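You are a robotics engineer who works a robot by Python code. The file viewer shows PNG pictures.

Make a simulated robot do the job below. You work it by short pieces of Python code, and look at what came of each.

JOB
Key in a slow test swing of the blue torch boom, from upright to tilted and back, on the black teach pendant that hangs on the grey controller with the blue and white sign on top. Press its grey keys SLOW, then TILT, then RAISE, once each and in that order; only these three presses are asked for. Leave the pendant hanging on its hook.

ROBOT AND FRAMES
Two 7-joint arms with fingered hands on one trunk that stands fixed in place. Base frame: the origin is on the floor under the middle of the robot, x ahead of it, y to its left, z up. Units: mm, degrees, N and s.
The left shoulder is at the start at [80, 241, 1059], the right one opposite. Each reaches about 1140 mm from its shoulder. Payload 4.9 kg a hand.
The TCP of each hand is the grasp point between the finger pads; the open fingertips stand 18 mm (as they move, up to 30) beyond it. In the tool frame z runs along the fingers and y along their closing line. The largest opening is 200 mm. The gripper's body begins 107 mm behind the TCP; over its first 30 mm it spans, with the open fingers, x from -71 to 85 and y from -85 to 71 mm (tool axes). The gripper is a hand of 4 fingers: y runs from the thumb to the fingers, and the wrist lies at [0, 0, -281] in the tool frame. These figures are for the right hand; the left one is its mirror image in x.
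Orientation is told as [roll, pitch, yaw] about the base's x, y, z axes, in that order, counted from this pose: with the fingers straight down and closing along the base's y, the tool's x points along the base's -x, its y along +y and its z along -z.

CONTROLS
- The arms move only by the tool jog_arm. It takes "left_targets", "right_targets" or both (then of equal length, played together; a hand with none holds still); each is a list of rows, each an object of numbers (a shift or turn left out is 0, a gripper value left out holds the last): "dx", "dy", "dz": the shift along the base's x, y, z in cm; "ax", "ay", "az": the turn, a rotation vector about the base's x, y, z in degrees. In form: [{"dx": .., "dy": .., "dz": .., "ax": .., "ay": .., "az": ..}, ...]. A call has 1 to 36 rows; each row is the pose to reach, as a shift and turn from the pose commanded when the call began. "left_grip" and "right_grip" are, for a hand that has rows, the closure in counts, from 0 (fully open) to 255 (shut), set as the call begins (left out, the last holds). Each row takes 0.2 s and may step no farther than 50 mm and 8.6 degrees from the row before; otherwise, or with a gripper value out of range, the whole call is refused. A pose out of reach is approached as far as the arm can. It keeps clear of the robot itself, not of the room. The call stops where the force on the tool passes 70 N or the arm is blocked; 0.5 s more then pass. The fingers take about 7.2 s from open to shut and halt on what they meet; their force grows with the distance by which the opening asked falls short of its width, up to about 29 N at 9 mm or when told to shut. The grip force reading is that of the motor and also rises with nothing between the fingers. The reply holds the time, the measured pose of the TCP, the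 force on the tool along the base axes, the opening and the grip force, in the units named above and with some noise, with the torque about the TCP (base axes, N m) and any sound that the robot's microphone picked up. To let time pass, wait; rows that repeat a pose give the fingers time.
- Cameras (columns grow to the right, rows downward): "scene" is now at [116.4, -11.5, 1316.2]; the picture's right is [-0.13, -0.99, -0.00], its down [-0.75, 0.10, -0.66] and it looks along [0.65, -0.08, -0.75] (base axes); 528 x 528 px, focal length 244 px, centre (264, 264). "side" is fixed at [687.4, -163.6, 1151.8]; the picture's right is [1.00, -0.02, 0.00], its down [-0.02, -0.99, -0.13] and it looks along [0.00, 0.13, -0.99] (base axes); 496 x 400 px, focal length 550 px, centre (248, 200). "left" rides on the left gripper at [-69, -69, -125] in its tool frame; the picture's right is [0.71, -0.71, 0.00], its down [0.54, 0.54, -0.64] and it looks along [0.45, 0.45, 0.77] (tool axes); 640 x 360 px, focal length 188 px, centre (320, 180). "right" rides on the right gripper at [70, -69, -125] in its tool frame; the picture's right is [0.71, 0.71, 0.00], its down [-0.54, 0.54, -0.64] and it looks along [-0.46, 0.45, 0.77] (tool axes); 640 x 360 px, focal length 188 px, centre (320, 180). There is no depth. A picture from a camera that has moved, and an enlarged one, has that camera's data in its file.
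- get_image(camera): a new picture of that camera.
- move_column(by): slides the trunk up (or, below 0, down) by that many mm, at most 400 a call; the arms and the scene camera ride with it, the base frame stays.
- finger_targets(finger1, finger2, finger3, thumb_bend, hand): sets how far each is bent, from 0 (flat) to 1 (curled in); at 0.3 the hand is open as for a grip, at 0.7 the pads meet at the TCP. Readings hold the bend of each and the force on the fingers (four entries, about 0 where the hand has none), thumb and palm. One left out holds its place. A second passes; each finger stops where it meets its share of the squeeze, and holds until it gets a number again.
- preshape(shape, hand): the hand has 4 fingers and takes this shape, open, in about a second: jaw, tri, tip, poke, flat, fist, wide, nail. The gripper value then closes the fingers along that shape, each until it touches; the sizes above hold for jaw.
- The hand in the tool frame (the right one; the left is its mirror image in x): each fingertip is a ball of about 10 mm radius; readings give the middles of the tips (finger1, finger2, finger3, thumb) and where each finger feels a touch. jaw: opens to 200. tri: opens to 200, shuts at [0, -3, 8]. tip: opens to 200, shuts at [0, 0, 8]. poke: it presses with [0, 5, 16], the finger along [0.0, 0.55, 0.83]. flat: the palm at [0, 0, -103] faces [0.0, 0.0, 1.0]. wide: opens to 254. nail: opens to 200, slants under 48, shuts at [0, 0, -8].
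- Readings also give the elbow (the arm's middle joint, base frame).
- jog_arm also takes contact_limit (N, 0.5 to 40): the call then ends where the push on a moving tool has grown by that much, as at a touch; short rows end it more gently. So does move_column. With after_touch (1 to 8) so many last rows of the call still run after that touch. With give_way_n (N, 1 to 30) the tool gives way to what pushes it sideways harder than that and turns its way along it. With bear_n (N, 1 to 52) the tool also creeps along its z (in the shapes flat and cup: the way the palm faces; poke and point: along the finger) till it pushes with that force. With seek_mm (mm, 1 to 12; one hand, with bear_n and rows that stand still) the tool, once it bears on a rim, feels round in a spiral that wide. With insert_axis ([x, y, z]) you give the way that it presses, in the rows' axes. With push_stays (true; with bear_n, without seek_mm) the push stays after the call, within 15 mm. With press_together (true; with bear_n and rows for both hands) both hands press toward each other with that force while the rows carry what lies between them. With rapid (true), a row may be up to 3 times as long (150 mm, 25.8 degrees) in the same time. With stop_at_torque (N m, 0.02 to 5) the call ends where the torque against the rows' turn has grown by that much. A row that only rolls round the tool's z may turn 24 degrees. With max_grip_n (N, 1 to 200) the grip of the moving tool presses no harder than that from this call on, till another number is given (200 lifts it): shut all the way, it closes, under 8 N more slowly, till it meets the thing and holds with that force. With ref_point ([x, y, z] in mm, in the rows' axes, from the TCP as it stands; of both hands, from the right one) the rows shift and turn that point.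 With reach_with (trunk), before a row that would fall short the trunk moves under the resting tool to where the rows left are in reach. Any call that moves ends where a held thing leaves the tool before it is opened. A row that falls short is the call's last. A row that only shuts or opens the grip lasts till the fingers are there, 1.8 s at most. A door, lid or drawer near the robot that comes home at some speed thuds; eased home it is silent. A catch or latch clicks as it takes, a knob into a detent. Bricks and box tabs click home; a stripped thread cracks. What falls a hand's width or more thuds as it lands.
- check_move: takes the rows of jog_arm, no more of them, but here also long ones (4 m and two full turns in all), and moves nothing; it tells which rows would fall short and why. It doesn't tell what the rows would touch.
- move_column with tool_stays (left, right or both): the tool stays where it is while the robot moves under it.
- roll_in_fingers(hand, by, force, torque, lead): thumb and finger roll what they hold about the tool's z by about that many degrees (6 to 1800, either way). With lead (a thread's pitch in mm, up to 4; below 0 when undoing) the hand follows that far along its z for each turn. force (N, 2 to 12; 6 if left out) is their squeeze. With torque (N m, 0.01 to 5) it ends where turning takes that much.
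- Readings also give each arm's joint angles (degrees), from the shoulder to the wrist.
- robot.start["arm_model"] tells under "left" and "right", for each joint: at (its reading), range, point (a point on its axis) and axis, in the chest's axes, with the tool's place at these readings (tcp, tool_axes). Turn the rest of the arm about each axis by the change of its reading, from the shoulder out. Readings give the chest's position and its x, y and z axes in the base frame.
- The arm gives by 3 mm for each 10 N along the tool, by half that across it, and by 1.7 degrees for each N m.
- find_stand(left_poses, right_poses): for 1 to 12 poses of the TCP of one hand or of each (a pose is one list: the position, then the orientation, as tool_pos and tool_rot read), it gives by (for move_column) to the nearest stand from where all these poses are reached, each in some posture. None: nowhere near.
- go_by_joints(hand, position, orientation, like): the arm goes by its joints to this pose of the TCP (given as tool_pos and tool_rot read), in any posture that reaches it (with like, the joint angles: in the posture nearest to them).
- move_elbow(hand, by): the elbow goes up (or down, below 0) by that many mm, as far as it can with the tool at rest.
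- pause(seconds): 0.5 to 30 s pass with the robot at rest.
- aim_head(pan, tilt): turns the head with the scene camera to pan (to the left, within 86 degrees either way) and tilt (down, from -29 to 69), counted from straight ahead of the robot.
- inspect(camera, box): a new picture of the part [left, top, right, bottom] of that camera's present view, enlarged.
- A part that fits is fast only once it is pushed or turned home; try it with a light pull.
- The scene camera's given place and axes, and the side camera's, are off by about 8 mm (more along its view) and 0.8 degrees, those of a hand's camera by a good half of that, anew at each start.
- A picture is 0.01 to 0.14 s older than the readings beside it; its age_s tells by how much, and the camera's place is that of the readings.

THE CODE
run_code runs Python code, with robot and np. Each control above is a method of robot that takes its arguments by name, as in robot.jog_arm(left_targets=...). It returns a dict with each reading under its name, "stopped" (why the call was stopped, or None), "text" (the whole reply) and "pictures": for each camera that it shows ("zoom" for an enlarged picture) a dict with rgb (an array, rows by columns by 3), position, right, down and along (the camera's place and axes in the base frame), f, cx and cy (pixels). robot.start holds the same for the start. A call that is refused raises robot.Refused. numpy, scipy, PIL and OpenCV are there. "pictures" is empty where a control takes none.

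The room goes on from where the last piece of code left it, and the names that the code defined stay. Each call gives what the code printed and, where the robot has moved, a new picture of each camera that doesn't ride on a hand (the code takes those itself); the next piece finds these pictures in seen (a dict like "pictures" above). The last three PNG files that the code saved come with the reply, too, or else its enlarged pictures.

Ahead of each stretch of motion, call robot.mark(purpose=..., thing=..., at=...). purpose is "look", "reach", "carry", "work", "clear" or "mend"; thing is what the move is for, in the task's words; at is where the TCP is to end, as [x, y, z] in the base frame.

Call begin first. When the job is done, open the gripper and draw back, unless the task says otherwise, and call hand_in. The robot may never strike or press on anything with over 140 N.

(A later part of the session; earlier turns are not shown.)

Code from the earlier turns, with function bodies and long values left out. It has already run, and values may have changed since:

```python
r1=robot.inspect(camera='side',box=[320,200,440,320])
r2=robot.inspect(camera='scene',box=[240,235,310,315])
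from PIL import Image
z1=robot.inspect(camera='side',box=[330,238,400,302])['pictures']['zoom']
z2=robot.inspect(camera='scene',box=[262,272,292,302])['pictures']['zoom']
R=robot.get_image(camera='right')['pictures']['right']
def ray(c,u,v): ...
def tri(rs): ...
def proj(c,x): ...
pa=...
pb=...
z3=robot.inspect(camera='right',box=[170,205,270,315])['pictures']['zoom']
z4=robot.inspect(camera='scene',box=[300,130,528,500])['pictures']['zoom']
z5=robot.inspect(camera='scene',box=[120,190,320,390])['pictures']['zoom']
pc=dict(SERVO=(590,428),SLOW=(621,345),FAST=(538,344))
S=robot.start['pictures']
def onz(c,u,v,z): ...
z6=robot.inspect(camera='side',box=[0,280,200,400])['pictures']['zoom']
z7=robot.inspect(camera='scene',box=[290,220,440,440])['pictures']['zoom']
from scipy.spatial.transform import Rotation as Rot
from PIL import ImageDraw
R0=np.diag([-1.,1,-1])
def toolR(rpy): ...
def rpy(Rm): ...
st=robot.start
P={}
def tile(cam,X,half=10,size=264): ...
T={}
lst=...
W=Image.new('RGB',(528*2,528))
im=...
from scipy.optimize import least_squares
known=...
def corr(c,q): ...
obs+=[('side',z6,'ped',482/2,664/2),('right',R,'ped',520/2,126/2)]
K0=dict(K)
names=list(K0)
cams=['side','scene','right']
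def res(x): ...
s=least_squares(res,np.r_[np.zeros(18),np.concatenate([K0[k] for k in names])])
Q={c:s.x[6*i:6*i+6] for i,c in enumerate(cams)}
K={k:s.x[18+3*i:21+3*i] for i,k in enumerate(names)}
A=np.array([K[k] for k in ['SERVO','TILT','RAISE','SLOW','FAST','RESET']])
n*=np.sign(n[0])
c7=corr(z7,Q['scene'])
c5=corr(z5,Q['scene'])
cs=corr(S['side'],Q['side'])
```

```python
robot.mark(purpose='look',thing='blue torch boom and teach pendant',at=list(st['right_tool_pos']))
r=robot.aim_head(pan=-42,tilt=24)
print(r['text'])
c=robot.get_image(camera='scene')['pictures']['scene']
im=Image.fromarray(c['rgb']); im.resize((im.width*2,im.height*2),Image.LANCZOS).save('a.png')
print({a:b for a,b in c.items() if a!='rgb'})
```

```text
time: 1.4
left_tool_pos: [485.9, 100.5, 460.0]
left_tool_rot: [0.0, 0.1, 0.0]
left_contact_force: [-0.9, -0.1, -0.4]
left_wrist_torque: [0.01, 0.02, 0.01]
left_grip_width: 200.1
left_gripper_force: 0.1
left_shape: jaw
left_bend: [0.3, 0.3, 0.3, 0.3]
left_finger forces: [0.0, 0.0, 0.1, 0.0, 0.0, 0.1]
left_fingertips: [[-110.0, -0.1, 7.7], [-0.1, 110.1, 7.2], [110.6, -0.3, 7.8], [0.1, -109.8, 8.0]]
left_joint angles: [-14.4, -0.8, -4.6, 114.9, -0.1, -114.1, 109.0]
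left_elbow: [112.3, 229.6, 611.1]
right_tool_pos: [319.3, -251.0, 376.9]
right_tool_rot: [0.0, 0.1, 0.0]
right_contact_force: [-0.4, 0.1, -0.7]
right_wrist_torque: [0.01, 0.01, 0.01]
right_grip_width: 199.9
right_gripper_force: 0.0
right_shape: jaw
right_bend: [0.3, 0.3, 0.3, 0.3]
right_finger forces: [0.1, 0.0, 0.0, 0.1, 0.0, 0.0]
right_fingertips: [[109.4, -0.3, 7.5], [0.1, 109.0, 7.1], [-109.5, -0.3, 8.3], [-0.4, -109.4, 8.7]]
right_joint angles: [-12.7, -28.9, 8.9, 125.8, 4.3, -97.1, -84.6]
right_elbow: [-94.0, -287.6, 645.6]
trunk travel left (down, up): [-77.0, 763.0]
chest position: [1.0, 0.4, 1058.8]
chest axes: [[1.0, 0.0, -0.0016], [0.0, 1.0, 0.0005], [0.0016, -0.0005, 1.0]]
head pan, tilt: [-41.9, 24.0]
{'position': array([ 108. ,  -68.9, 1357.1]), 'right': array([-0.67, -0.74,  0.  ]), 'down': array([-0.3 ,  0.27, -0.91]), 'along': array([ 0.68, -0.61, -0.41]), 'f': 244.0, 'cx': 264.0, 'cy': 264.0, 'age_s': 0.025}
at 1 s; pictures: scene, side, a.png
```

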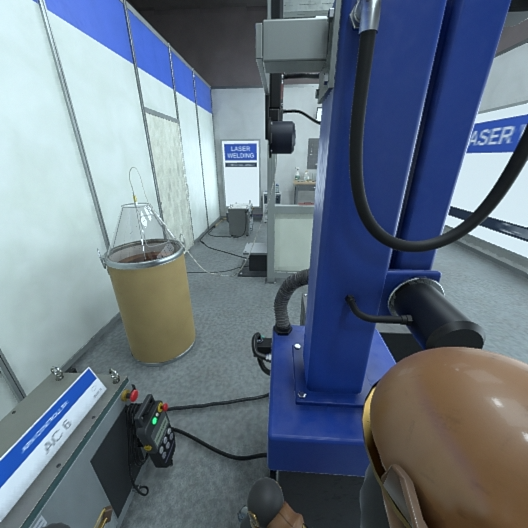

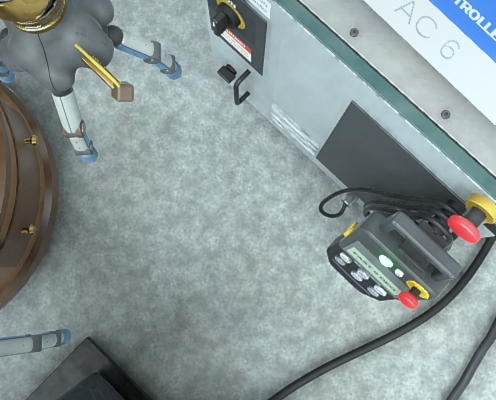

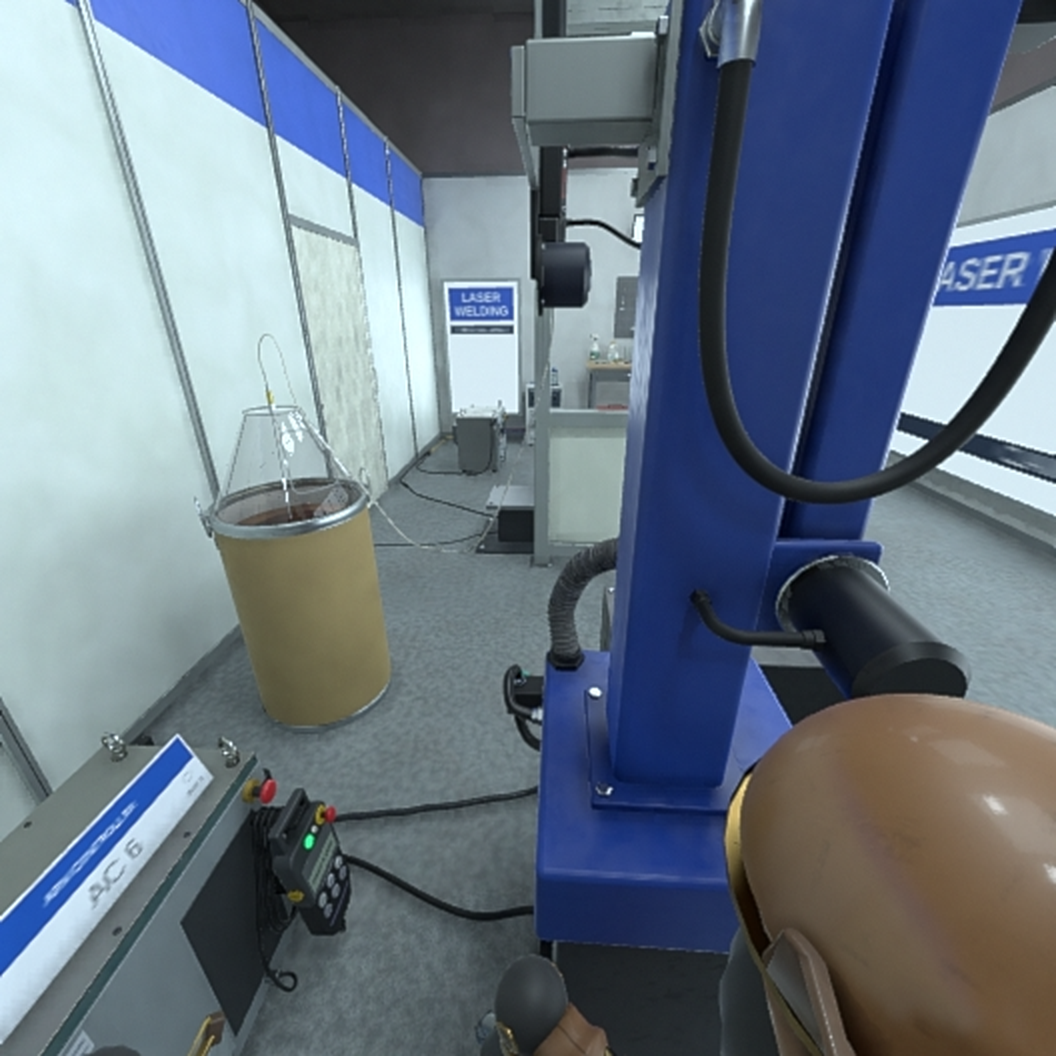

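```python
z8=robot.inspect(camera='scene',box=[240,310,400,500])['pictures']['zoom']
im=Image.fromarray(z8['rgb']); im.resize((im.width*2,im.height*2),Image.LANCZOS).save('a.png')
c8=corr(z8,Q['scene']);cc=corr(c,Q['scene'])
print(proj(c8,P['rw'])*2, proj(cc,K['SLOW'])*2)
print('bolt near',tri([ray(c7,793/2,436/2),ray(cc,605/2,790/2)]))
print('bolt far',tri([ray(c7,877/2,231/2),ray(cc,595/2,692/2)]))
print('low corner',tri([ray(c7,490/2,608/2),ray(cc,536/2,937/2)]))
for z in (900,950,1000,1050,1100): print(z,onz(cc,832/2,600/2,z),onz(cc,910/2,700/2,z))
```

```text
[ 221.81 1075.05] [327.74 911.88]
bolt near (array([ 417.04, -483.92,  712.56]), [np.float64(2.0939465613942785), np.float64(2.093946561394314)])
bolt far (array([ 569.58, -637.2 ,  701.08]), [np.float64(0.1447877185975663), np.float64(0.14478771859747663)])
low corner (array([ 391.55, -326.33,  580.36]), [np.float64(0.9825416509877553), np.float64(0.9825416509878193)])
900 [ 307.04 -944.48  900.  ] [ 150.21 -758.08  900.  ]
950 [ 285.36 -848.7   950.  ] [ 145.61 -682.62  950.  ]
1000 [ 263.68 -752.93 1000.  ] [ 141.02 -607.15 1000.  ]
1050 [ 242.   -657.15 1050.  ] [ 136.43 -531.69 1050.  ]
1100 [ 220.32 -561.38 1100.  ] [ 131.84 -456.22 1100.  ]
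at 1 s; pictures: a.png
```

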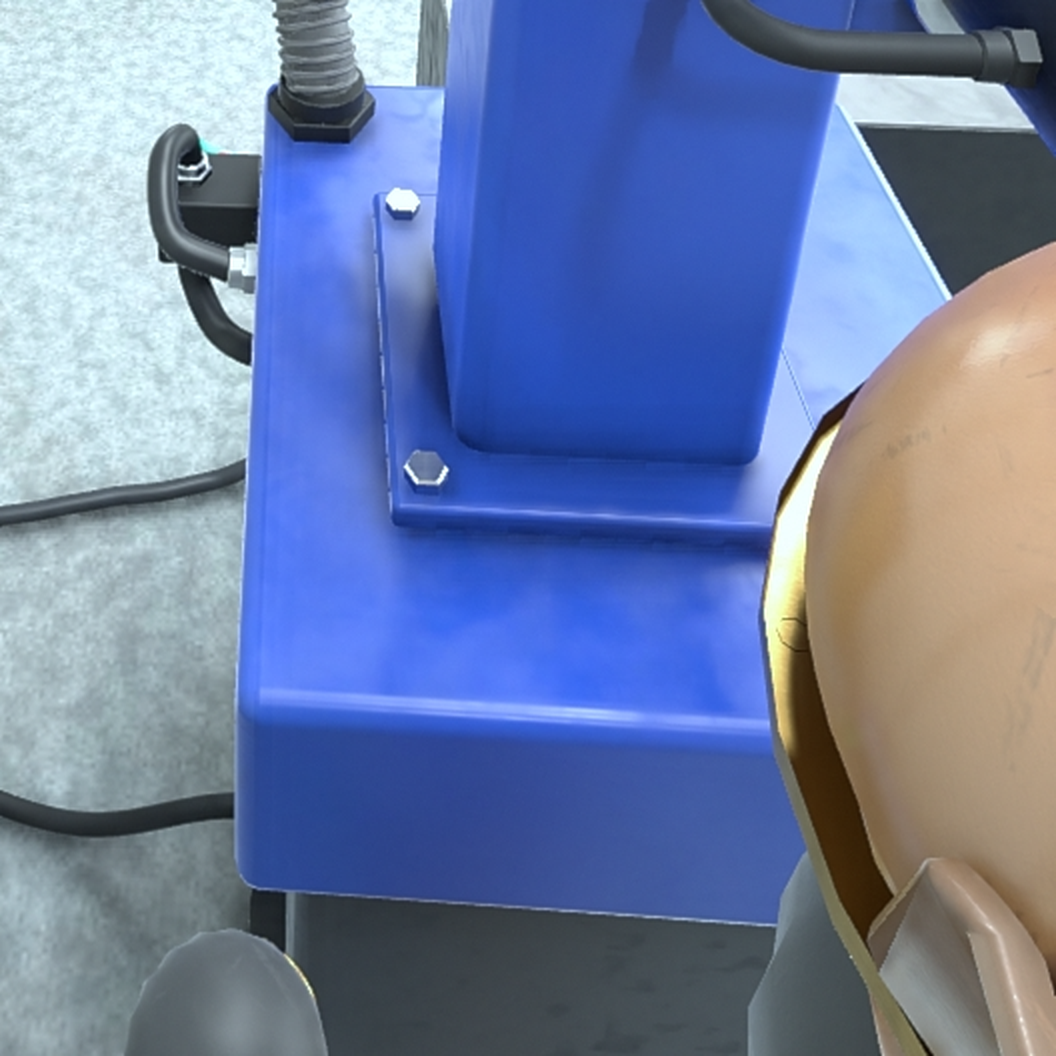

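```python
AM=st['arm_model']['right']
def fk(q,chest):
    Rm=np.eye(3);t=np.zeros(3);pts=[]
    for i in range(7):
        p=np.array(AM['point'][i]);a=np.array(AM['axis'][i]);a=a/np.linalg.norm(a)
        pts.append(Rm@p+t+chest)
        Ri=Rot.from_rotvec(a*np.radians(q[i]-AM['at'][i])).as_matrix()
        t=t+Rm@(p-Ri@p);Rm=Rm@Ri
    return Rm@np.array(AM['tcp'])+t+chest,Rm@np.array(AM['tool_axes']).T,np.array(pts)
def mkR(head,pitch,roll=0):
    return Rot.from_euler('z',head,degrees=True).as_matrix()@Rot.from_euler('y',-(90-pitch),degrees=True).as_matrix()@R0@Rot.from_euler('z',roll,degrees=True).as_matrix()
tip=np.array([0,5,16.]);fd=np.array([0,.55,.83])
for head,pitch,roll in [(0,30,0),(5,30,0),(10,30,0),(10,25,0),(10,20,0),(10,25,20),(15,25,20)]:
    Rm=mkR(head,pitch,roll)
    poses=[list(K[k]+n*d-Rm@tip)+list(rpy(Rm)) for k in ('SLOW','TILT','RAISE') for d in (-30,8)]
    w=K['RAISE']+n*8-Rm@tip+Rm@[0,0,-281]
    print(head,pitch,roll,'n in tool',Rm.T@n,'finger angle',np.degrees(np.arccos(n@Rm@fd)).round(),'wrist',w,np.linalg.norm(w-[80,-241,1059-70]).round(),robot.find_stand(right_poses=poses)['text'])
```

```text
0 30 0 n in tool [-0.24  0.7   0.67] finger angle 19.0 wrist [ 650.07 -201.27  402.02] 819.0 by: None
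5 30 0 n in tool [-0.27  0.64  0.72] finger angle 18.0 wrist [ 651.49 -223.66  402.02] 819.0 by: None
10 30 0 n in tool [-0.29  0.57  0.77] finger angle 18.0 wrist [ 654.85 -245.85  402.02] 822.0 by: None
10 25 0 n in tool [-0.22  0.57  0.79] finger angle 14.0 wrist [ 643.06 -247.93  379.04] 830.0 by: None
10 20 0 n in tool [-0.15  0.57  0.81] finger angle 10.0 wrist [ 633.3  -249.65  355.1 ] 841.0 by: None
10 25 20 n in tool [-0.01  0.61  0.79] finger angle 7.0 wrist [ 642.3  -247.76  377.49] 831.0 by: None
15 25 20 n in tool [-0.06  0.55  0.83] finger angle 6.0 wrist [ 647.8  -270.66  377.49] 835.0 by: None
at 1 s; pictures: scene, side
```

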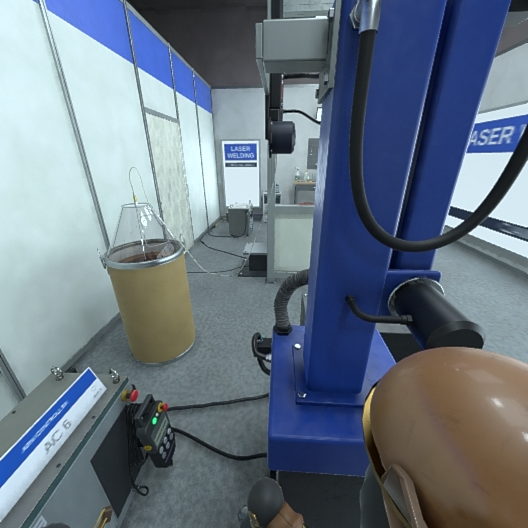

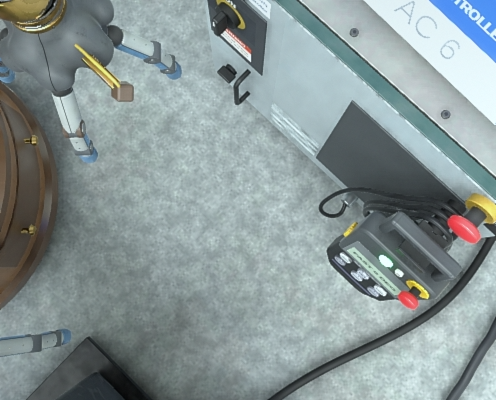

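```python
chest0=np.array(st['chest position']);q0=np.array(st['right_joint angles'])
print(fk(q0,chest0))
pts=np.array(AM['point']);print(np.linalg.norm(pts[3]-pts[1]),np.linalg.norm(pts[5]-pts[3]))
for e in (2,10,20,30,40,50,60):
    q=q0.copy();q[3]=e;p=fk(q,chest0)[2];print(e,np.linalg.norm(p[5]-p[1]))
def row(dp,dR=None):
    rv=np.zeros(3) if dR is None else np.degrees(Rot.from_matrix(dR).as_rotvec())
    return dict(dx=float(dp[0]/10),dy=float(dp[1]/10),dz=float(dp[2]/10),ax=float(rv[0]),ay=float(rv[1]),az=float(rv[2]))
p0=np.array(st['right_tool_pos']);Rs=toolR(st['right_tool_rot'])
for head,pitch,roll in [(5,30,0),(10,40,0),(10,50,0)]:
    Rm=mkR(head,pitch,roll)
    for k in ('SLOW','TILT','RAISE'):
        p=K[k]+n*6-Rm@tip
        print(head,pitch,k,robot.find_stand(right_poses=[list(p)+list(rpy(Rm))])['text'],robot.check_move(right_targets=[row(p-p0,Rm@Rs.T)])['text'])
        print('   +75:',robot.check_move(right_targets=[row(p-p0+[0,0,75],Rm@Rs.T)])['text'])
```

```text
(array([ 319.35, -250.18,  378.18]), array([[-1., -0.,  0.],
       [-0.,  1., -0.],
       [-0., -0., -1.]]), array([[  79.1 , -240.  , 1169.5 ],
       [  79.2 , -240.  , 1059.2 ],
       [  16.17, -254.34,  941.62],
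       [ -94.62, -286.12,  647.66],
       [  41.29, -276.31,  623.43],
       [ 318.55, -250.01,  658.87],
       [ 318.7 , -250.03,  588.87]]))
449.11273640367847 414.89381774135904
2 861.3346107498945
10 863.9722790087637
20 861.3599395090841
30 852.2025606952334
40 836.5701773890712
50 814.5823800345853
60 786.4074620209997
5 30 SLOW by: None every row is in reach
right fingertips at the last pose, as now bent (base frame): [[788.0, -158.0, 129.0], [833.0, -45.0, 224.0], [896.0, -148.0, 318.0], [852.0, -263.0, 223.0]]
   +75: every row is in reach
right fingertips at the last pose, as now bent (base frame): [[788.0, -158.0, 204.0], [833.0, -45.0, 299.0], [896.0, -148.0, 393.0], [852.0, -263.0, 298.0]]
5 30 TILT by: None every row is in reach
right fingertips at the last pose, as now bent (base frame): [[818.0, -181.0, 164.0], [863.0, -68.0, 259.0], [927.0, -172.0, 353.0], [882.0, -286.0, 258.0]]
   +75: every row is in reach
right fingertips at the last pose, as now bent (base frame): [[818.0, -181.0, 239.0], [863.0, -68.0, 334.0], [927.0, -172.0, 428.0], [882.0, -286.0, 333.0]]
5 30 RAISE by: None right hand would fall short: row 1 (row 1: the arm is stretched; short by 6.0 mm and 1.0 degrees; the last pose is in reach with the trunk moved by -50.0 mm; with reach_with the robot looks for a place from which the rows are in reach)
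right fingertips at the last pose, as now bent (base frame): [[845.0, -208.0, 164.0], [890.0, -95.0, 259.0], [953.0, -199.0, 353.0], [909.0, -313.0, 258.0]]
   +75: every row is in reach
right fingertips at the last pose, as now bent (base frame): [[845.0, -208.0, 239.0], [890.0, -95.0, 334.0], [953.0, -199.0, 428.0], [909.0, -313.0, 333.0]]
10 40 SLOW by: None every row is in reach
right fingertips at the last pose, as now bent (base frame): [[775.0, -166.0, 141.0], [825.0, -46.0, 225.0], [912.0, -142.0, 308.0], [863.0, -262.0, 224.0]]
   +75: every row is in reach
right fingertips at the last pose, as now bent (base frame): [[775.0, -166.0, 216.0], [825.0, -46.0, 300.0], [912.0, -142.0, 383.0], [863.0, -262.0, 299.0]]
10 40 TILT by: None every row is in reach
right fingertips at the last pose, as now bent (base frame): [[805.0, -189.0, 176.0], [855.0, -70.0, 260.0], [943.0, -165.0, 343.0], [893.0, -285.0, 260.0]]
   +75: every row is in reach
right fingertips at the last pose, as now bent (base frame): [[805.0, -189.0, 251.0], [855.0, -70.0, 335.0], [943.0, -165.0, 418.0], [893.0, -285.0, 335.0]]
10 40 RAISE by: None every row is in reach
right fingertips at the last pose, as now bent (base frame): [[832.0, -216.0, 176.0], [882.0, -96.0, 260.0], [970.0, -192.0, 343.0], [920.0, -312.0, 260.0]]
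   +75: every row is in reach
right fingertips at the last pose, as now bent (base frame): [[832.0, -216.0, 251.0], [882.0, -96.0, 335.0], [970.0, -192.0, 418.0], [920.0, -312.0, 335.0]]
10 50 SLOW by: None every row is in reach
right fingertips at the last pose, as now bent (base frame): [[762.0, -168.0, 155.0], [826.0, -46.0, 226.0], [927.0, -139.0, 296.0], [863.0, -262.0, 226.0]]
   +75: every row is in reach
right fingertips at the last pose, as now bent (base frame): [[762.0, -168.0, 230.0], [826.0, -46.0, 301.0], [927.0, -139.0, 371.0], [863.0, -262.0, 301.0]]
10 50 TILT by: None every row is in reach
right fingertips at the last pose, as now bent (base frame): [[793.0, -191.0, 190.0], [856.0, -69.0, 261.0], [957.0, -162.0, 331.0], [894.0, -285.0, 261.0]]
   +75: every row is in reach
right fingertips at the last pose, as now bent (base frame): [[793.0, -191.0, 265.0], [856.0, -69.0, 336.0], [957.0, -162.0, 406.0], [894.0, -285.0, 336.0]]
10 50 RAISE by: None every row is in reach
right fingertips at the last pose, as now bent (base frame): [[819.0, -218.0, 190.0], [883.0, -96.0, 261.0], [984.0, -189.0, 331.0], [921.0, -312.0, 261.0]]
   +75: every row is in reach
right fingertips at the last pose, as now bent (base frame): [[819.0, -218.0, 265.0], [883.0, -96.0, 336.0], [984.0, -189.0, 406.0], [921.0, -312.0, 336.0]]
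at 1 s; pictures: scene, side
```

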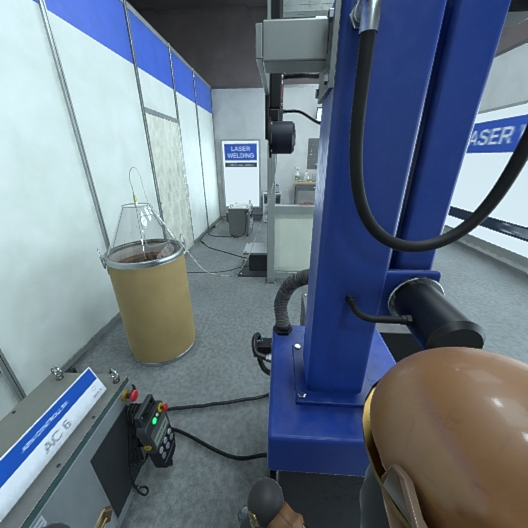

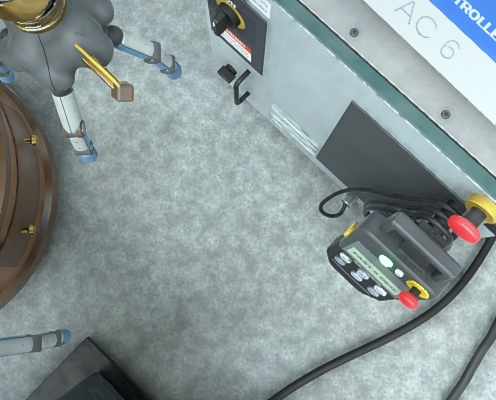

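```python
Rp=mkR(8,28,0)
pre=K['SLOW']-n*60-Rp@tip
robot.mark(purpose='reach',thing='grey SLOW key on the teach pendant',at=[float(v) for v in pre])
r=robot.preshape(shape='poke',hand='right')
r=robot.move_column(by=-60)
print(r['text'])
R=robot.get_image(camera='right')['pictures']['right']
im=Image.fromarray(R['rgb']); im.resize((im.width*2,im.height*2),Image.LANCZOS).save('c.png')
```

```text
time: 4.3
left_tool_pos: [486.6, 100.8, 402.2]
left_tool_rot: [0.0, 0.1, 0.0]
left_contact_force: [-0.2, 0.0, -0.4]
left_wrist_torque: [-0.02, 0.01, 0.0]
left_grip_width: 200.1
left_gripper_force: 0.1
left_shape: jaw
left_bend: [0.3, 0.3, 0.3, 0.3]
left_finger forces: [0.1, 0.0, 0.0, 0.0, 0.0, 0.0]
left_fingertips: [[-110.0, -0.1, 7.7], [-0.1, 110.1, 7.2], [110.6, -0.3, 7.8], [0.1, -109.8, 8.0]]
left_joint angles: [-17.9, -0.7, -1.2, 114.9, 0.0, -114.1, 109.1]
left_elbow: [116.5, 228.2, 551.1]
right_tool_pos: [319.1, -251.9, 316.6]
right_tool_rot: [0.1, 0.1, 0.1]
right_contact_force: [-0.1, -0.1, -0.4]
right_wrist_torque: [-0.02, 0.01, -0.02]
right_grip_width: 0.2
right_gripper_force: 0.1
right_shape: poke
right_bend: [0.75, 0.75, 0.75, 0.79]
right_finger forces: [0.0, 0.1, 0.0, 0.1, 0.0, 0.0]
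right_fingertips: [[34.1, 0.6, -39.4], [0.3, 33.8, -38.6], [-34.8, 0.0, -39.4], [-0.5, -0.2, 8.1]]
right_joint angles: [-12.7, -28.9, 9.0, 125.8, 4.4, -97.2, -84.7]
right_elbow: [-94.5, -288.4, 589.9]
trunk travel left (down, up): [-17.0, 823.0]
chest position: [0.9, -1.4, 999.5]
chest axes: [[1.0, 0.0, -0.0015], [0.0, 1.0, 0.0005], [0.0015, -0.0005, 1.0]]
head pan, tilt: [-41.9, 24.0]
at 4 s; pictures: scene, side, c.png
```

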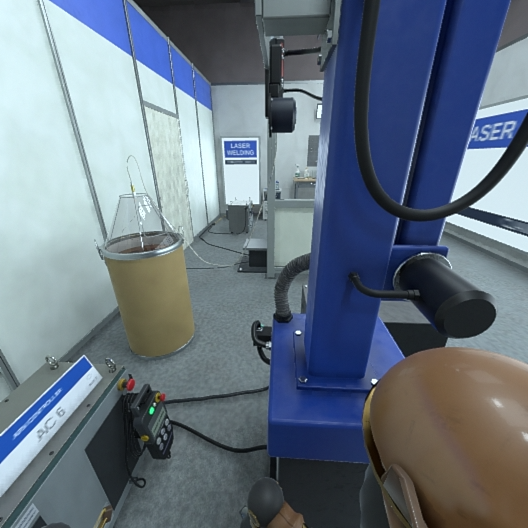

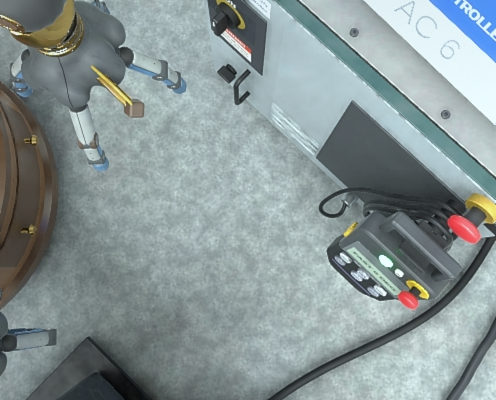

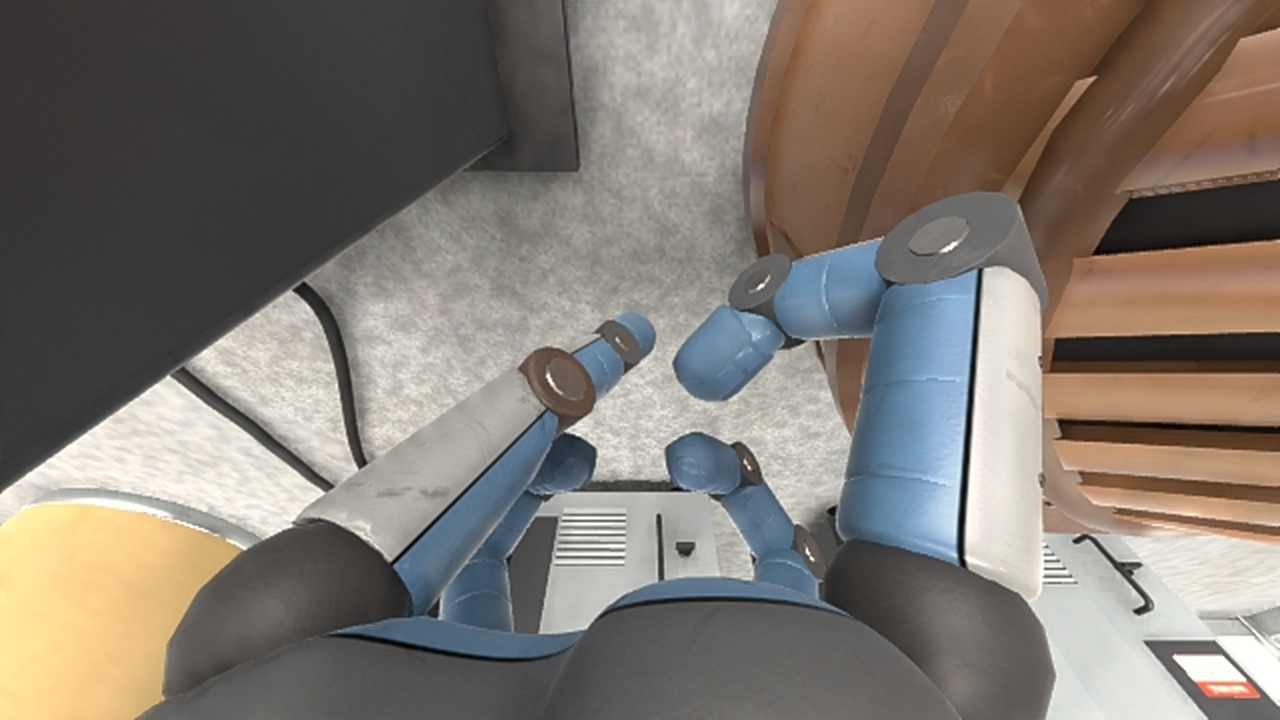

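```python
Rt=toolR(r['right_tool_rot']);pt=np.array(r['right_tool_pos'])
def totool(c,Rt,pt): return dict(position=Rt.T@(c['position']-pt),right=Rt.T@c['right'],down=Rt.T@c['down'],along=Rt.T@c['along'],f=c['f'],cx=c['cx'],cy=c['cy'])
ct=totool(corr(R,Q['right']),Rt,pt)
def onplane(c,u,v,p0,nn):
    p,d=ray(c,u,v);return p+d*((np.array(p0)-p)@nn)/(d@nn)
ex,ey,ez=np.eye(3)
print('f1 mid',onplane(ct,938/2,235/2,[0,-12,0],ey),'f1 dist',onplane(ct,760/2,282/2,[0,-11,0],ey))
print('th mid',onplane(ct,565/2,378/2,[12,0,0],ex),'th dist',onplane(ct,622/2,341/2,[11,0,0],ex))
print('f2 mid',onplane(ct,812/2,553/2,[12,0,0],ex),'f2 dist',onplane(ct,749/2,462/2,[11,0,0],ex))
print([proj(ct,t)*2 for t in r['right_fingertips']])
za=corr(r1['pictures']['zoom'],Q['side']);zb=corr(r2['pictures']['zoom'],Q['scene'])
F={}
F['estop']=tri([ray(za,339,338),ray(zb,342,200)])
F['enable']=tri([ray(za,148,96),ray(zb,212,337)])
F['lamp']=tri([ray(za,267,203),ray(zb,274,236)])
F['estop2']=tri([ray(cs,462,231),ray(zb,220,76)])
eu=(K['RAISE']-K['SERVO']);eu/=np.linalg.norm(eu);ev=np.cross(eu,n);print(eu,ev)
B=np.array([eu,ev,n])
for k,v in F.items(): print(k,v,B@(v[0]-K['TILT']))
for k,v in K.items(): print(k,B@(v-K['TILT']))
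```

```text
f1 mid [ 89.27 -12.   -59.73] f1 dist [ 58.94 -11.   -35.74]
th mid [ 12.   -34.98 -55.14] th dist [ 11.   -16.03 -21.29]
f2 mid [ 12.    84.37 -61.99] f2 dist [ 11.    54.34 -35.5 ]
[array([713.73, 365.54]), array([696.31, 458.18]), array([568.29, 461.53]), array([632.56, 335.56])]
[ 0.71 -0.71 -0.  ] [0.09 0.09 0.99]
estop (array([ 904.3 , -210.85,  399.57]), [np.float64(0.2285725189810464), np.float64(0.2285725189810065)]) [ 45.59 143.24 -23.46]
enable (array([ 845.69, -104.46,  321.94]), [np.float64(0.38947757588688486), np.float64(0.38947757588700266)]) [-70.8   70.4   20.58]
lamp (array([ 879.01, -155.16,  395.31]), [np.float64(0.08107861597811751), np.float64(0.08107861597810193)]) [-11.62 141.68  -1.41]
estop2 (array([ 945.38, -122.67,  501.99]), [np.float64(0.04034023971982271), np.float64(0.04034023971993786)]) [ 12.16 256.66  53.85]
SERVO [-37.79   0.06   0.07]
TILT [0. 0. 0.]
RAISE [37.83  0.06 -0.02]
SLOW [-37.9  -35.56  -0.06]
FAST [  0.07 -35.91   0.08]
RESET [ 38.01 -36.07   0.03]
d_tl [-49.07  82.52  -0.18]
d_bl [-49.09  42.59  -0.29]
d_br [50.38 43.31 -0.71]
plate [-279.98 -287.24 -410.84]
ped [-215.91 -282.15 -442.7 ]
at 4 s; pictures: none, as the robot has not moved
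```

```python
def handpts():
    L=[]
    def seg(a,b,ra,rb,m=6):
        for t in np.linspace(0,1,m): L.append(np.r_[np.array(a)*(1-t)+np.array(b)*t,ra*(1-t)+rb*t])
    for d in ([1,0],[0,1],[-1,0]):
        f=lambda rr,z:[d[0]*rr,d[1]*rr,z]
        seg(f(34,-39),f(58,-35),10,13.5);seg(f(58,-35),f(88,-60),13,16);seg(f(88,-60),f(52,-112),15,18)
    seg([0,-16,-21],[0,-35,-55],13.5,16);seg([0,-35,-55],[0,-52,-112],16,20)
    L.append([70,-69,-125,20]);L.append([0,0,-140,70])
    return np.array(L)
HP=handpts()
def dbox(p,lo,hi):
    d=np.maximum(np.array(lo)-p,p-np.array(hi));return np.linalg.norm(np.maximum(d,0),axis=-1)+np.minimum(d.max(-1),0)
ball=np.array([-0.5,-0.2,8.1])
def handclear(Rm,tcp):
    p=(HP[:,:3]@Rm.T+tcp-K['TILT'])@B.T
    d=np.minimum(dbox(p,[-72,25,0],[72,230,60]),dbox(p,[-62,-130,5],[62,25,60]))
    d=np.minimum(d,dbox(p,[-51,-49,0],[51,13,60]))
    e=np.linalg.norm(p-[45.6,143,-15],axis=1)-18
    return (d-HP[:,3]).min(),(e-HP[:,3]).min()
M45=np.array([[.7071,-.7071,0],[-.7071,-.7071,0],[0,0,1]])
def envd(p):
    d1=dbox((p-[392,-324,0])@M45.T,[0,0,575],[480,420,700]);d2=dbox((p-[385,-358,0])@M45.T,[0,0,0],[440,400,600])
    return np.minimum(d1,d2)
def armclear(sh,el,wr):
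    t=np.linspace(0,1,40)[:,None]
    return min(envd(sh*(1-t)+el*t).min()-55,envd(el*(1-t)+wr*t).min()-45)
chest=np.array(r['chest position']);sh=chest+AM['point'][1]
def elbow(wr,sw):
    a=wr-sh;D=np.linalg.norm(a);a/=D;l=(449.1**2-414.9**2+D*D)/(2*D);rr=np.sqrt(max(449.1**2-l*l,0))
    lf=np.cross([0,0,1],a);lf/=np.linalg.norm(lf);dn=np.cross(lf,a)
    return sh+a*l+rr*(dn*np.cos(np.radians(sw))+lf*np.sin(np.radians(sw)))
def tcpfor(k,gap,Rm): return K[k]-n*(10+gap)-Rm@ball
for head in (16,20,24,28):
  for pitch in (18,22,26,30):
    best=max((handclear(mkR(head,pitch,ro),tcpfor('RAISE',-4,mkR(head,pitch,ro)))[0],ro) for ro in range(-45,46,5))
    Rm=mkR(head,pitch,best[1]);tcp=tcpfor('RAISE',-4,Rm);wr=tcp+Rm@[0,0,-281]
    print(head,pitch,'roll',best[1],'hand',np.round([handclear(Rm,tcpfor(k,-4,Rm))[0] for k in('SLOW','TILT','RAISE')]),'estop',round(handclear(Rm,tcp)[1]),'fing',np.degrees(np.arccos(n@Rm@fd)).round(),'D',np.linalg.norm(wr-sh).round(),'arm',[round(armclear(sh,elbow(wr,s_),wr)) for s_ in(-20,0,20,45,70)])
```

```text
16 18 roll -30 hand [9. 9. 9.] estop 53 fing 25.0 D 859.0 arm [2, 14, 27, 40, 49]
16 22 roll -20 hand [9. 9. 7.] estop 35 fing 23.0 D 849.0 arm [-2, 19, 38, 59, 75]
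16 26 roll -15 hand [7. 7. 5.] estop 24 fing 24.0 D 841.0 arm [-5, 21, 45, 71, 90]
16 30 roll -10 hand [5. 5. 3.] estop 14 fing 25.0 D 834.0 arm [-7, 22, 49, 79, 102]
20 18 roll -25 hand [13. 13. 13.] estop 47 fing 24.0 D 864.0 arm [1, 1, 1, 1, 1]
20 22 roll -20 hand [11. 10. 11.] estop 35 fing 25.0 D 854.0 arm [-12, 7, 24, 43, 57]
20 26 roll -10 hand [10. 10.  9.] estop 20 fing 23.0 D 845.0 arm [-14, 10, 32, 57, 76]
20 30 roll -5 hand [7. 7. 6.] estop 11 fing 24.0 D 838.0 arm [-16, 12, 38, 67, 89]
24 18 roll -20 hand [16. 16. 16.] estop 42 fing 23.0 D 870.0 arm [-9, -9, -9, -9, -9]
24 22 roll -15 hand [14. 14. 14.] estop 30 fing 24.0 D 860.0 arm [-15, -3, 9, 22, 31]
24 26 roll -5 hand [13. 12. 12.] estop 17 fing 23.0 D 851.0 arm [-21, -1, 19, 42, 58]
24 30 roll 0 hand [10. 10. 10.] estop 9 fing 24.0 D 844.0 arm [-23, 2, 27, 54, 75]
28 18 roll -15 hand [19. 19. 19.] estop 37 fing 24.0 D 877.0 arm [-18, -18, -18, -18, -18]
28 22 roll -5 hand [18. 18. 17.] estop 23 fing 23.0 D 867.0 arm [-18, -18, -18, -18, -18]
28 26 roll 0 hand [15. 14. 15.] estop 15 fing 24.0 D 858.0 arm [-24, -9, 6, 22, 32]
28 30 roll 5 hand [11. 11. 11.] estop 9 fing 24.0 D 851.0 arm [-27, -6, 15, 39, 57]
at 4 s; pictures: none, as the robot has not moved
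```

```python
Rp=mkR(18,23,-18)
rng=np.array(AM['range'])
def ik(tcp,Rm,sw,qi):
    el=elbow(tcp+Rm@[0,0,-281],sw)
    def f(q):
        p,Rq,pts=fk(q,chest)
        return np.r_[p-tcp,300*Rot.from_matrix(Rq@Rm.T).as_rotvec(),0.1*(pts[3]-el)]
    s=least_squares(f,qi,bounds=(rng[:,0],rng[:,1]));return s.x,s.cost
qc=np.array(r['right_joint angles'])
Lp=np.array(r['left_tool_pos']);Ltips=np.array(r['left_fingertips'])@toolR(r['left_tool_rot']).T+Lp
def pathcheck(qa,qb):
    out=[]
    for t in np.linspace(0,1,11):
        p,Rq,pts=fk(qa*(1-t)+qb*t,chest);hp=HP[:,:3]@Rq.T+p
        out.append(np.r_[p,pts[5],pts[3],armclear(pts[1],pts[3],pts[5]),(envd(hp)-HP[:,3]).min(),handclear(Rq,p)[0],min(np.linalg.norm(hp-l,axis=1).min() for l in Ltips)])
    return np.array(out)
np.set_printoptions(linewidth=200)
for sw in (30,50,70):
    qs,cst=ik(tcpfor('SLOW',35,Rp),Rp,sw,[-12,20,20,45,0,10,-90])
    print(sw,qs,cst)
    print(pathcheck(qc,qs).round().astype(int))
    q=qs
    for k in ('SLOW','TILT','RAISE'):
        for g in (20,-4):
            q,cst=ik(tcpfor(k,g,Rp),Rp,sw,q);pts=fk(q,chest)[2];print('  ',k,g,q.round(),round(armclear(pts[1],pts[3],pts[5])),pts[3].round(),pts[5].round())
```

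```text
30 [ -33.97   19.21   63.18   48.3  -104.31   32.2   -40.18] 0.0009209336999055996
[[ 319 -252  319  319 -253  600  -95 -288  588   57   55  431  229]
 [ 409 -336  298  356 -279  568  -59 -289  575   13  -21  396  248]
 [ 488 -414  300  392 -304  539  -22 -288  565   -4  -48  371  310]
 [ 556 -476  314  424 -328  513   14 -283  557  -10  -73  351  366]
 [ 617 -515  332  454 -347  487   50 -276  553  -22  -61  338  407]
 [ 671 -527  343  480 -359  462   86 -266  551  -25  -41  315  431]
 [ 721 -512  342  502 -364  436  119 -254  553  -18   -9  279  437]
 [ 764 -470  326  521 -358  410  152 -239  557   -3   35  230  424]
 [ 797 -400  296  537 -340  384  183 -221  563   20   93  173  394]
 [ 813 -305  260  550 -310  359  211 -202  572   51  163  113  349]
 [ 806 -186  228  560 -266  338  237 -181  584   89  235   48  293]]
   SLOW 20 [ -30.   20.   59.   45. -102.   31.  -43.] 96 [ 249. -183.  588.] [ 571. -255.  336.]
   SLOW -4 [-25.  23.  51.  39. -96.  28. -49.] 91 [ 272. -189.  598.] [ 587. -238.  333.]
   TILT 20 [ -28.   22.   58.   49. -112.   33.  -33.] 77 [ 264. -185.  595.] [ 601. -278.  371.]
   TILT -4 [ -23.   24.   52.   43. -107.   30.  -37.] 75 [ 284. -190.  603.] [ 618. -262.  368.]
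   RAISE 20 [ -15.   26.   48.   40. -109.   33.  -38.] 45 [ 302. -214.  611.] [ 628. -305.  371.]
   RAISE -4 [ -11.   29.   43.   32. -102.   30.  -45.] 42 [ 326. -222.  625.] [ 644. -288.  368.]
50 [ -39.22   26.78   86.44   48.3  -118.23   40.09  -45.38] 0.0008300708833146172
[[ 319 -252  319  319 -253  600  -95 -288  588   57   55  431  229]
 [ 421 -361  308  362 -292  573  -53 -291  573   -1  -38  401  264]
 [ 505 -461  325  402 -330  551  -10 -289  562  -21  -82  381  351]
 [ 571 -540  356  437 -366  531   31 -284  555  -42  -99  385  424]
 [ 625 -590  385  467 -395  509   72 -274  552  -53  -98  387  477]
 [ 673 -609  398  491 -414  485  111 -261  552  -53  -87  373  506]
 [ 719 -595  390  510 -420  458  148 -244  556  -44  -60  341  509]
 [ 761 -548  359  526 -410  426  182 -224  563  -23  -14  288  487]
 [ 795 -464  311  540 -382  394  213 -200  573    9   52  217  442]
 [ 813 -342  261  551 -334  363  240 -174  586   53  138  136  374]
 [ 806 -186  228  560 -266  338  264 -145  602  107  235   48  293]]
   SLOW 20 [ -36.   27.   83.   45. -116.   38.  -47.] 107 [ 273. -150.  605.] [ 571. -255.  336.]
   SLOW -4 [ -31.   28.   76.   39. -112.   35.  -52.] 103 [ 290. -161.  612.] [ 587. -238.  333.]
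   TILT 20 [ -34.   30.   82.   49. -124.   40.  -40.] 92 [ 290. -150.  614.] [ 601. -278.  371.]
   TILT -4 [ -30.   31.   76.   43. -121.   37.  -43.] 92 [ 305. -159.  621.] [ 618. -262.  368.]
   RAISE 20 [ -22.   32.   73.   40. -123.   39.  -43.] 62 [ 323. -187.  627.] [ 628. -305.  371.]
   RAISE -4 [ -17.   34.   67.   32. -119.   36.  -48.] 58 [ 341. -202.  637.] [ 644. -288.  368.]
70 [ -37.86   34.58  103.68   48.3  -131.29   47.05  -52.38] 0.0007231209939827359
[[ 319 -252  319  319 -253  600  -95 -288  588   57   55  431  229]
 [ 432 -383  317  367 -303  578  -47 -290  572  -13  -49  408  281]
 [ 515 -503  349  410 -354  562    0 -288  560  -37 -110  399  391]
 [ 573 -598  393  444 -401  547   47 -281  554  -61 -129  425  478]
 [ 615 -659  429  470 -439  529   92 -270  552  -74 -142  444  541]
 [ 653 -684  441  489 -464  504  135 -254  554  -75 -140  446  574]
 [ 693 -673  421  504 -472  472  176 -234  561  -64 -119  420  575]
 [ 735 -622  372  517 -457  435  212 -211  572  -39  -73  360  544]
 [ 775 -524  308  530 -419  396  245 -184  587    0    3  271  483]
 [ 802 -376  251  544 -354  361  274 -155  605   53  109  164  395]
 [ 806 -186  228  560 -266  338  299 -123  626  113  235   48  293]]
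   SLOW 20 [ -36.   35.  101.   45. -130.   45.  -54.] 114 [ 304. -129.  628.] [ 571. -255.  336.]
   SLOW -4 [ -32.   35.   96.   39. -126.   41.  -57.] 111 [ 315. -143.  631.] [ 587. -238.  333.]
   TILT 20 [ -34.   37.  100.   49. -137.   47.  -48.] 103 [ 324. -128.  641.] [ 601. -279.  371.]
   TILT -4 [ -31.   38.   96.   43. -134.   43.  -50.] 105 [ 333. -139.  644.] [ 618. -262.  368.]
   RAISE 20 [ -23.   38.   93.   40. -137.   45.  -50.] 75 [ 349. -172.  648.] [ 628. -305.  371.]
   RAISE -4 [ -19.   39.   88.   32. -133.   40.  -54.] 71 [ 359. -190.  653.] [ 644. -288.  368.]
at 4 s; pictures: none, as the robot has not moved
```

```python
def slerp(Ra,Rb,t): return Rot.from_rotvec(t*Rot.from_matrix(Rb@Ra.T).as_rotvec()).as_matrix()@Ra
def step_ik(q,tcp,Rm):
    q=q.copy()
    for it in range(30):
        p,Rq,_=fk(q,chest);e=np.r_[tcp-p,300*Rot.from_matrix(Rm@Rq.T).as_rotvec()]
        if np.linalg.norm(e)<0.05:break
        J=np.zeros((6,7))
        for i in range(7):
            d=q.copy();d[i]+=0.01;p2,R2,_=fk(d,chest);J[:,i]=np.r_[p2-p,300*Rot.from_matrix(R2@Rq.T).as_rotvec()]/0.01
        q+=J.T@np.linalg.solve(J@J.T+0.05*np.eye(6),e)
    return q
def swivel(pts):
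    a=pts[5]-pts[1];a/=np.linalg.norm(a);lf=np.cross([0,0,1],a);lf/=np.linalg.norm(lf);dn=np.cross(lf,a);e=pts[3]-pts[1]
    return np.degrees(np.arctan2(e@lf,e@dn))
def wpath(pa_,Ra,pb_,Rb,N,bulge):
    wa=pa_+Ra@[0,0,-281];wb=pb_+Rb@[0,0,-281];out=[]
    for i in range(1,N+1):
        t=i/N;t=t*t*(3-2*t)*0.7+0.3*t
        Rm=slerp(Ra,Rb,t);w=wa*(1-t)+wb*t+np.array(bulge)*4*t*(1-t)
        out.append((w+Rm@[0,0,281],Rm))
    return out
def simulate(q,path):
    out=[]
    for p,Rm in path:
        q=step_ik(q,p,Rm);p,Rq,pts=fk(q,chest);hp=HP[:,:3]@Rq.T+p
        out.append(np.r_[p,pts[5],pts[3],swivel(pts),armclear(pts[1],pts[3],pts[5]),(envd(hp)-HP[:,3]).min(),handclear(Rq,p)[0],min(np.linalg.norm(hp-l,axis=1).min() for l in Ltips),q])
    return q,np.array(out).round().astype(int)
path=wpath(pt,Rt,tcpfor('SLOW',45,Rp),Rp,18,[0,55,0])
qe,o=simulate(qc,path);print(o)
rows=[row(p-pt,Rm@Rt.T) for p,Rm in path]
cm=robot.check_move(right_targets=rows);print(cm)
```

```text
[[ 332 -247  311  325 -248  591  -88 -287  586   -8   56   54  418  219  -13  -28    9  124    4  -95  -85]
 [ 352 -241  302  333 -242  582  -79 -287  582   -7   56   54  399  205  -14  -27    8  122    4  -92  -85]
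 [ 377 -233  292  343 -234  571  -68 -286  578   -7   57   55  375  188  -14  -25    8  120    3  -88  -86]
 [ 407 -224  281  356 -227  557  -55 -284  573   -6   60   61  347  170  -15  -24    8  117    2  -83  -87]
 [ 440 -215  270  370 -220  542  -39 -281  569   -5   67   53  317  155  -16  -21    8  113    1  -78  -88]
 [ 477 -206  259  385 -214  525  -23 -278  564   -5   76   50  285  144  -16  -19    8  109    1  -71  -90]
 [ 515 -198  250  402 -209  506   -5 -274  560   -4   84   60  253  141  -17  -17    8  105    1  -65  -92]
 [ 553 -191  241  419 -207  487   15 -269  556   -4   92   81  222  144  -18  -14    9  100    1  -57  -95]
 [ 591 -185  235  436 -208  468   34 -264  554   -4   97  106  192  153  -18  -12   10   95    2  -50  -98]
 [ 628 -181  230  454 -210  449   55 -259  552   -3   93  130  165  167  -18   -9   11   90    4  -43 -103]
 [ 662 -179  227  471 -215  430   76 -253  551   -2   89  152  140  184  -19   -6   13   85    8  -35 -110]
 [ 693 -178  226  487 -223  412   97 -247  551   -2   84  172  118  203  -19   -3   15   79   14  -29 -119]
 [ 721 -179  225  503 -231  395  119 -242  553    0   79  188   98  222  -19    0   17   74   25  -23 -134]
 [ 744 -181  226  517 -241  379  141 -237  555    1   74  202   82  241  -17    3   18   68   41  -19 -153]
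 [ 764 -184  227  529 -251  365  163 -234  559    3   69  214   71  258  -14    5   18   63   60  -18 -176]
 [ 780 -187  228  540 -260  354  182 -234  563    4   64  220   64  272  -11    8   17   58   76  -19 -195]
 [ 791 -190  229  548 -267  345  199 -234  567    5   61  223   60  284  -10   10   18   53   87  -21 -208]
 [ 799 -193  229  553 -273  339  211 -233  571    7   59  225   58  291  -10   12   19   50   93  -23 -216]]
{'stopped': None, 'text': 'right hand would fall short: row 16 (row 16: joint 7 at its end (1 is at the shoulder); short by 14.0 mm and 3.0 degrees; another posture of the arm reaches the last pose; with reach_with the robot looks for a place from which the rows are in reach)\nright fingertips at the last pose, as now bent (base frame): [[756.0, -217.0, 216.0], [752.0, -173.0, 236.0], [774.0, -189.0, 276.0], [806.0, -190.0, 227.0]]', 'right hand would fall short': 'row 16 (row 16: joint 7 at its end (1 is at the shoulder); short by 14.0 mm and 3.0 degrees; another posture of the arm reaches the last pose; with reach_with the robot looks for a place from which the rows are in reach)', 'right fingertips at the last pose, as now bent (base frame)': [[756.0, -217.0, 216.0], [752.0, -173.0, 236.0], [774.0, -189.0, 276.0], [806.0, -190.0, 227.0]], 'pictures': {}}
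at 4 s; pictures: scene, side
```

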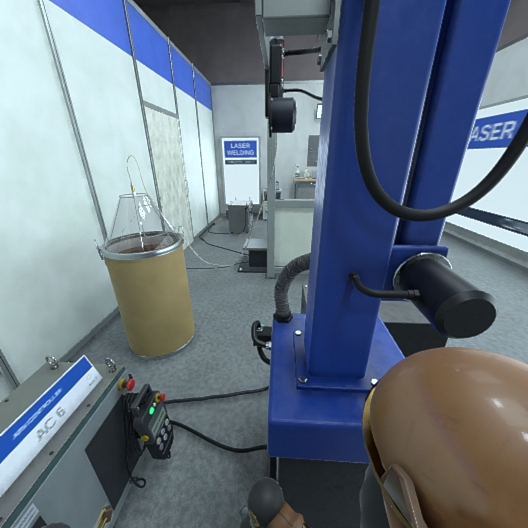

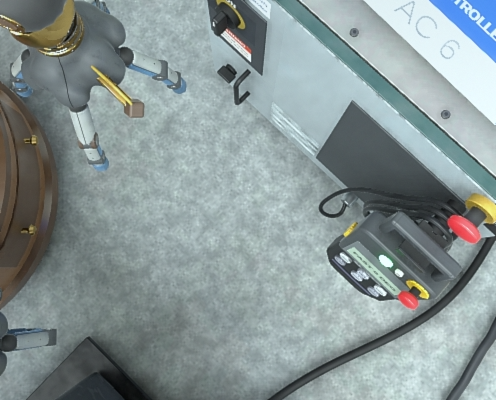

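```python
Rp=mkR(18,23,72)
print('n in tool',Rp.T@n,[handclear(Rp,tcpfor(k,-4,Rp)) for k in ('SLOW','TILT','RAISE')],np.degrees(np.arccos(n@Rp@fd)))
path=wpath(pt,Rt,tcpfor('SLOW',40,Rp),Rp,22,[0,55,0])
qe,o=simulate(qc,path);print(o)
rows=[row(p-pt,Rm@Rt.T) for p,Rm in path]
more=[(tcpfor(k,g,Rp),Rp) for k in('SLOW','TILT','RAISE') for g in (15,-4,15)]
print(simulate(qe,more)[1])
print(robot.check_move(right_targets=rows+[row(p-pt,Rm@Rt.T) for p,Rm in more])['text'])
pp=[(pt,Rt)]+path
print([ (round(np.linalg.norm(b[0]-a[0])),round(np.degrees(Rot.from_matrix(b[1]@a[1].T).magnitude()),1)) for a,b in zip(pp,pp[1:])])
```

```text
n in tool [0.36 0.35 0.86] [(np.float64(9.012430094740278), np.float64(111.93305760653152)), (np.float64(8.954920925391132), np.float64(61.976936164456646)), (np.float64(8.475020212476434), np.float64(31.30626626450811))] 24.442456819660844
[[ 328 -244  312  324 -249  593  -89 -285  586   -8   56   56  421  218  -12  -28    8  124    5  -96  -84]
 [ 340 -233  306  330 -244  586  -83 -282  583   -7   56   60  408  203  -12  -27    8  123    5  -94  -82]
 [ 356 -220  298  338 -238  578  -75 -278  580   -6   57   65  392  184  -11  -26    7  121    6  -91  -80]
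 [ 375 -205  289  347 -232  567  -66 -274  576   -4   58   72  372  162  -11  -25    5  119    7  -88  -78]
 [ 398 -189  280  358 -225  556  -55 -269  572   -3   61   81  351  140  -10  -23    4  116    8  -84  -76]
 [ 423 -174  271  369 -219  543  -42 -265  568   -2   67   92  327  118  -10  -21    3  113    9  -80  -74]
 [ 450 -159  263  382 -214  529  -29 -261  564   -2   74  104  303  100   -9  -20    2  110   11  -76  -72]
 [ 479 -145  255  395 -210  515  -14 -257  561   -1   82  118  278   90   -8  -18    2  107   12  -71  -70]
 [ 509 -134  247  409 -207  499    1 -253  558   -1   89  132  253   90   -8  -15    1  103   14  -65  -69]
 [ 540 -125  241  424 -205  484   17 -250  555    0   96  146  228  100   -7  -13    1   99   16  -60  -67]
 [ 571 -119  236  438 -205  468   34 -247  553    0  101  160  204  115   -6  -11    0   95   19  -54  -67]
 [ 602 -117  233  453 -207  452   52 -245  552    0   99  173  182  133   -6   -9    0   91   21  -48  -66]
 [ 632 -117  230  467 -211  437   69 -243  551    0   95  185  161  152   -5   -7    1   86   25  -43  -67]
 [ 661 -120  228  481 -216  421   88 -242  551    0   91  196  141  171   -5   -4    1   82   29  -37  -69]
 [ 688 -126  227  494 -222  407  106 -241  552    0   86  206  123  188   -5   -2    2   77   35  -32  -72]
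 [ 712 -134  227  507 -229  393  124 -241  553    0   80  214  109  206   -4    0    2   73   42  -28  -77]
 [ 735 -144  227  519 -236  380  143 -240  555    0   75  220   88  224   -3    3    3   68   51  -25  -84]
 [ 754 -154  227  529 -244  369  160 -241  558    0   70  224   71  242   -2    5    3   63   61  -22  -93]
 [ 771 -165  228  539 -252  359  177 -242  562    1   65  227   60  258   -2    7    3   59   73  -20 -104]
 [ 785 -174  228  546 -259  350  192 -243  565    1   61  229   54  272   -1    9    4   55   84  -20 -114]
 [ 795 -183  229  552 -264  343  205 -243  569    2   59  230   53  283   -1   11    5   52   93  -20 -122]
 [ 802 -189  229  557 -269  339  214 -243  572    2   57  230   53  291   -2   12    7   49   98  -21 -128]]
[[ 820 -171  226  574 -251  336  239 -237  580    4   70  255   28  296   -4   16    8   44  104  -20 -134]
 [ 833 -158  223  587 -238  333  261 -230  590    6   70  274    9  300   -6   19   11   39  109  -20 -141]
 [ 820 -171  226  574 -251  336  239 -237  580    4   70  255   28  296   -4   16    8   44  105  -20 -134]
 [ 850 -195  261  604 -274  371  250 -250  584    1   48  260   28  317    2   17    2   48   91  -20 -119]
 [ 863 -181  259  618 -261  368  269 -245  593    2   46  278    9  317    0   20    4   43   96  -19 -125]
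 [ 850 -195  261  604 -274  371  250 -251  584    1   48  260   28  317    2   17    2   48   91  -20 -119]
 [ 877 -221  261  631 -301  371  291 -260  604    3   18  260   27  352    4   23    4   39   96  -23 -127]
 [ 890 -208  259  644 -288  368  315 -254  618    5   19  279    8  351    2   26    7   32  101  -23 -134]
 [ 877 -221  261  631 -301  371  291 -261  604    2   18  260   27  352    4   23    4   39   96  -23 -127]]
every row is in reach
right fingertips at the last pose, as now bent (base frame): [[829.0, -202.0, 268.0], [853.0, -217.0, 307.0], [857.0, -262.0, 287.0], [884.0, -218.0, 259.0]]
[(12, np.float64(1.5)), (18, np.float64(2.2)), (22, np.float64(2.8)), (26, np.float64(3.3)), (29, np.float64(3.8)), (31, np.float64(4.2)), (32, np.float64(4.5)), (33, np.float64(4.8)), (33, np.float64(4.9)), (33, np.float64(5.1)), (32, np.float64(5.1)), (31, np.float64(5.1)), (30, np.float64(5.1)), (29, np.float64(4.9)), (28, np.float64(4.8)), (26, np.float64(4.5)), (24, np.float64(4.2)), (22, np.float64(3.8)), (20, np.float64(3.3)), (17, np.float64(2.8)), (13, np.float64(2.2)), (9, np.float64(1.5))]
at 4 s; pictures: scene, side
```

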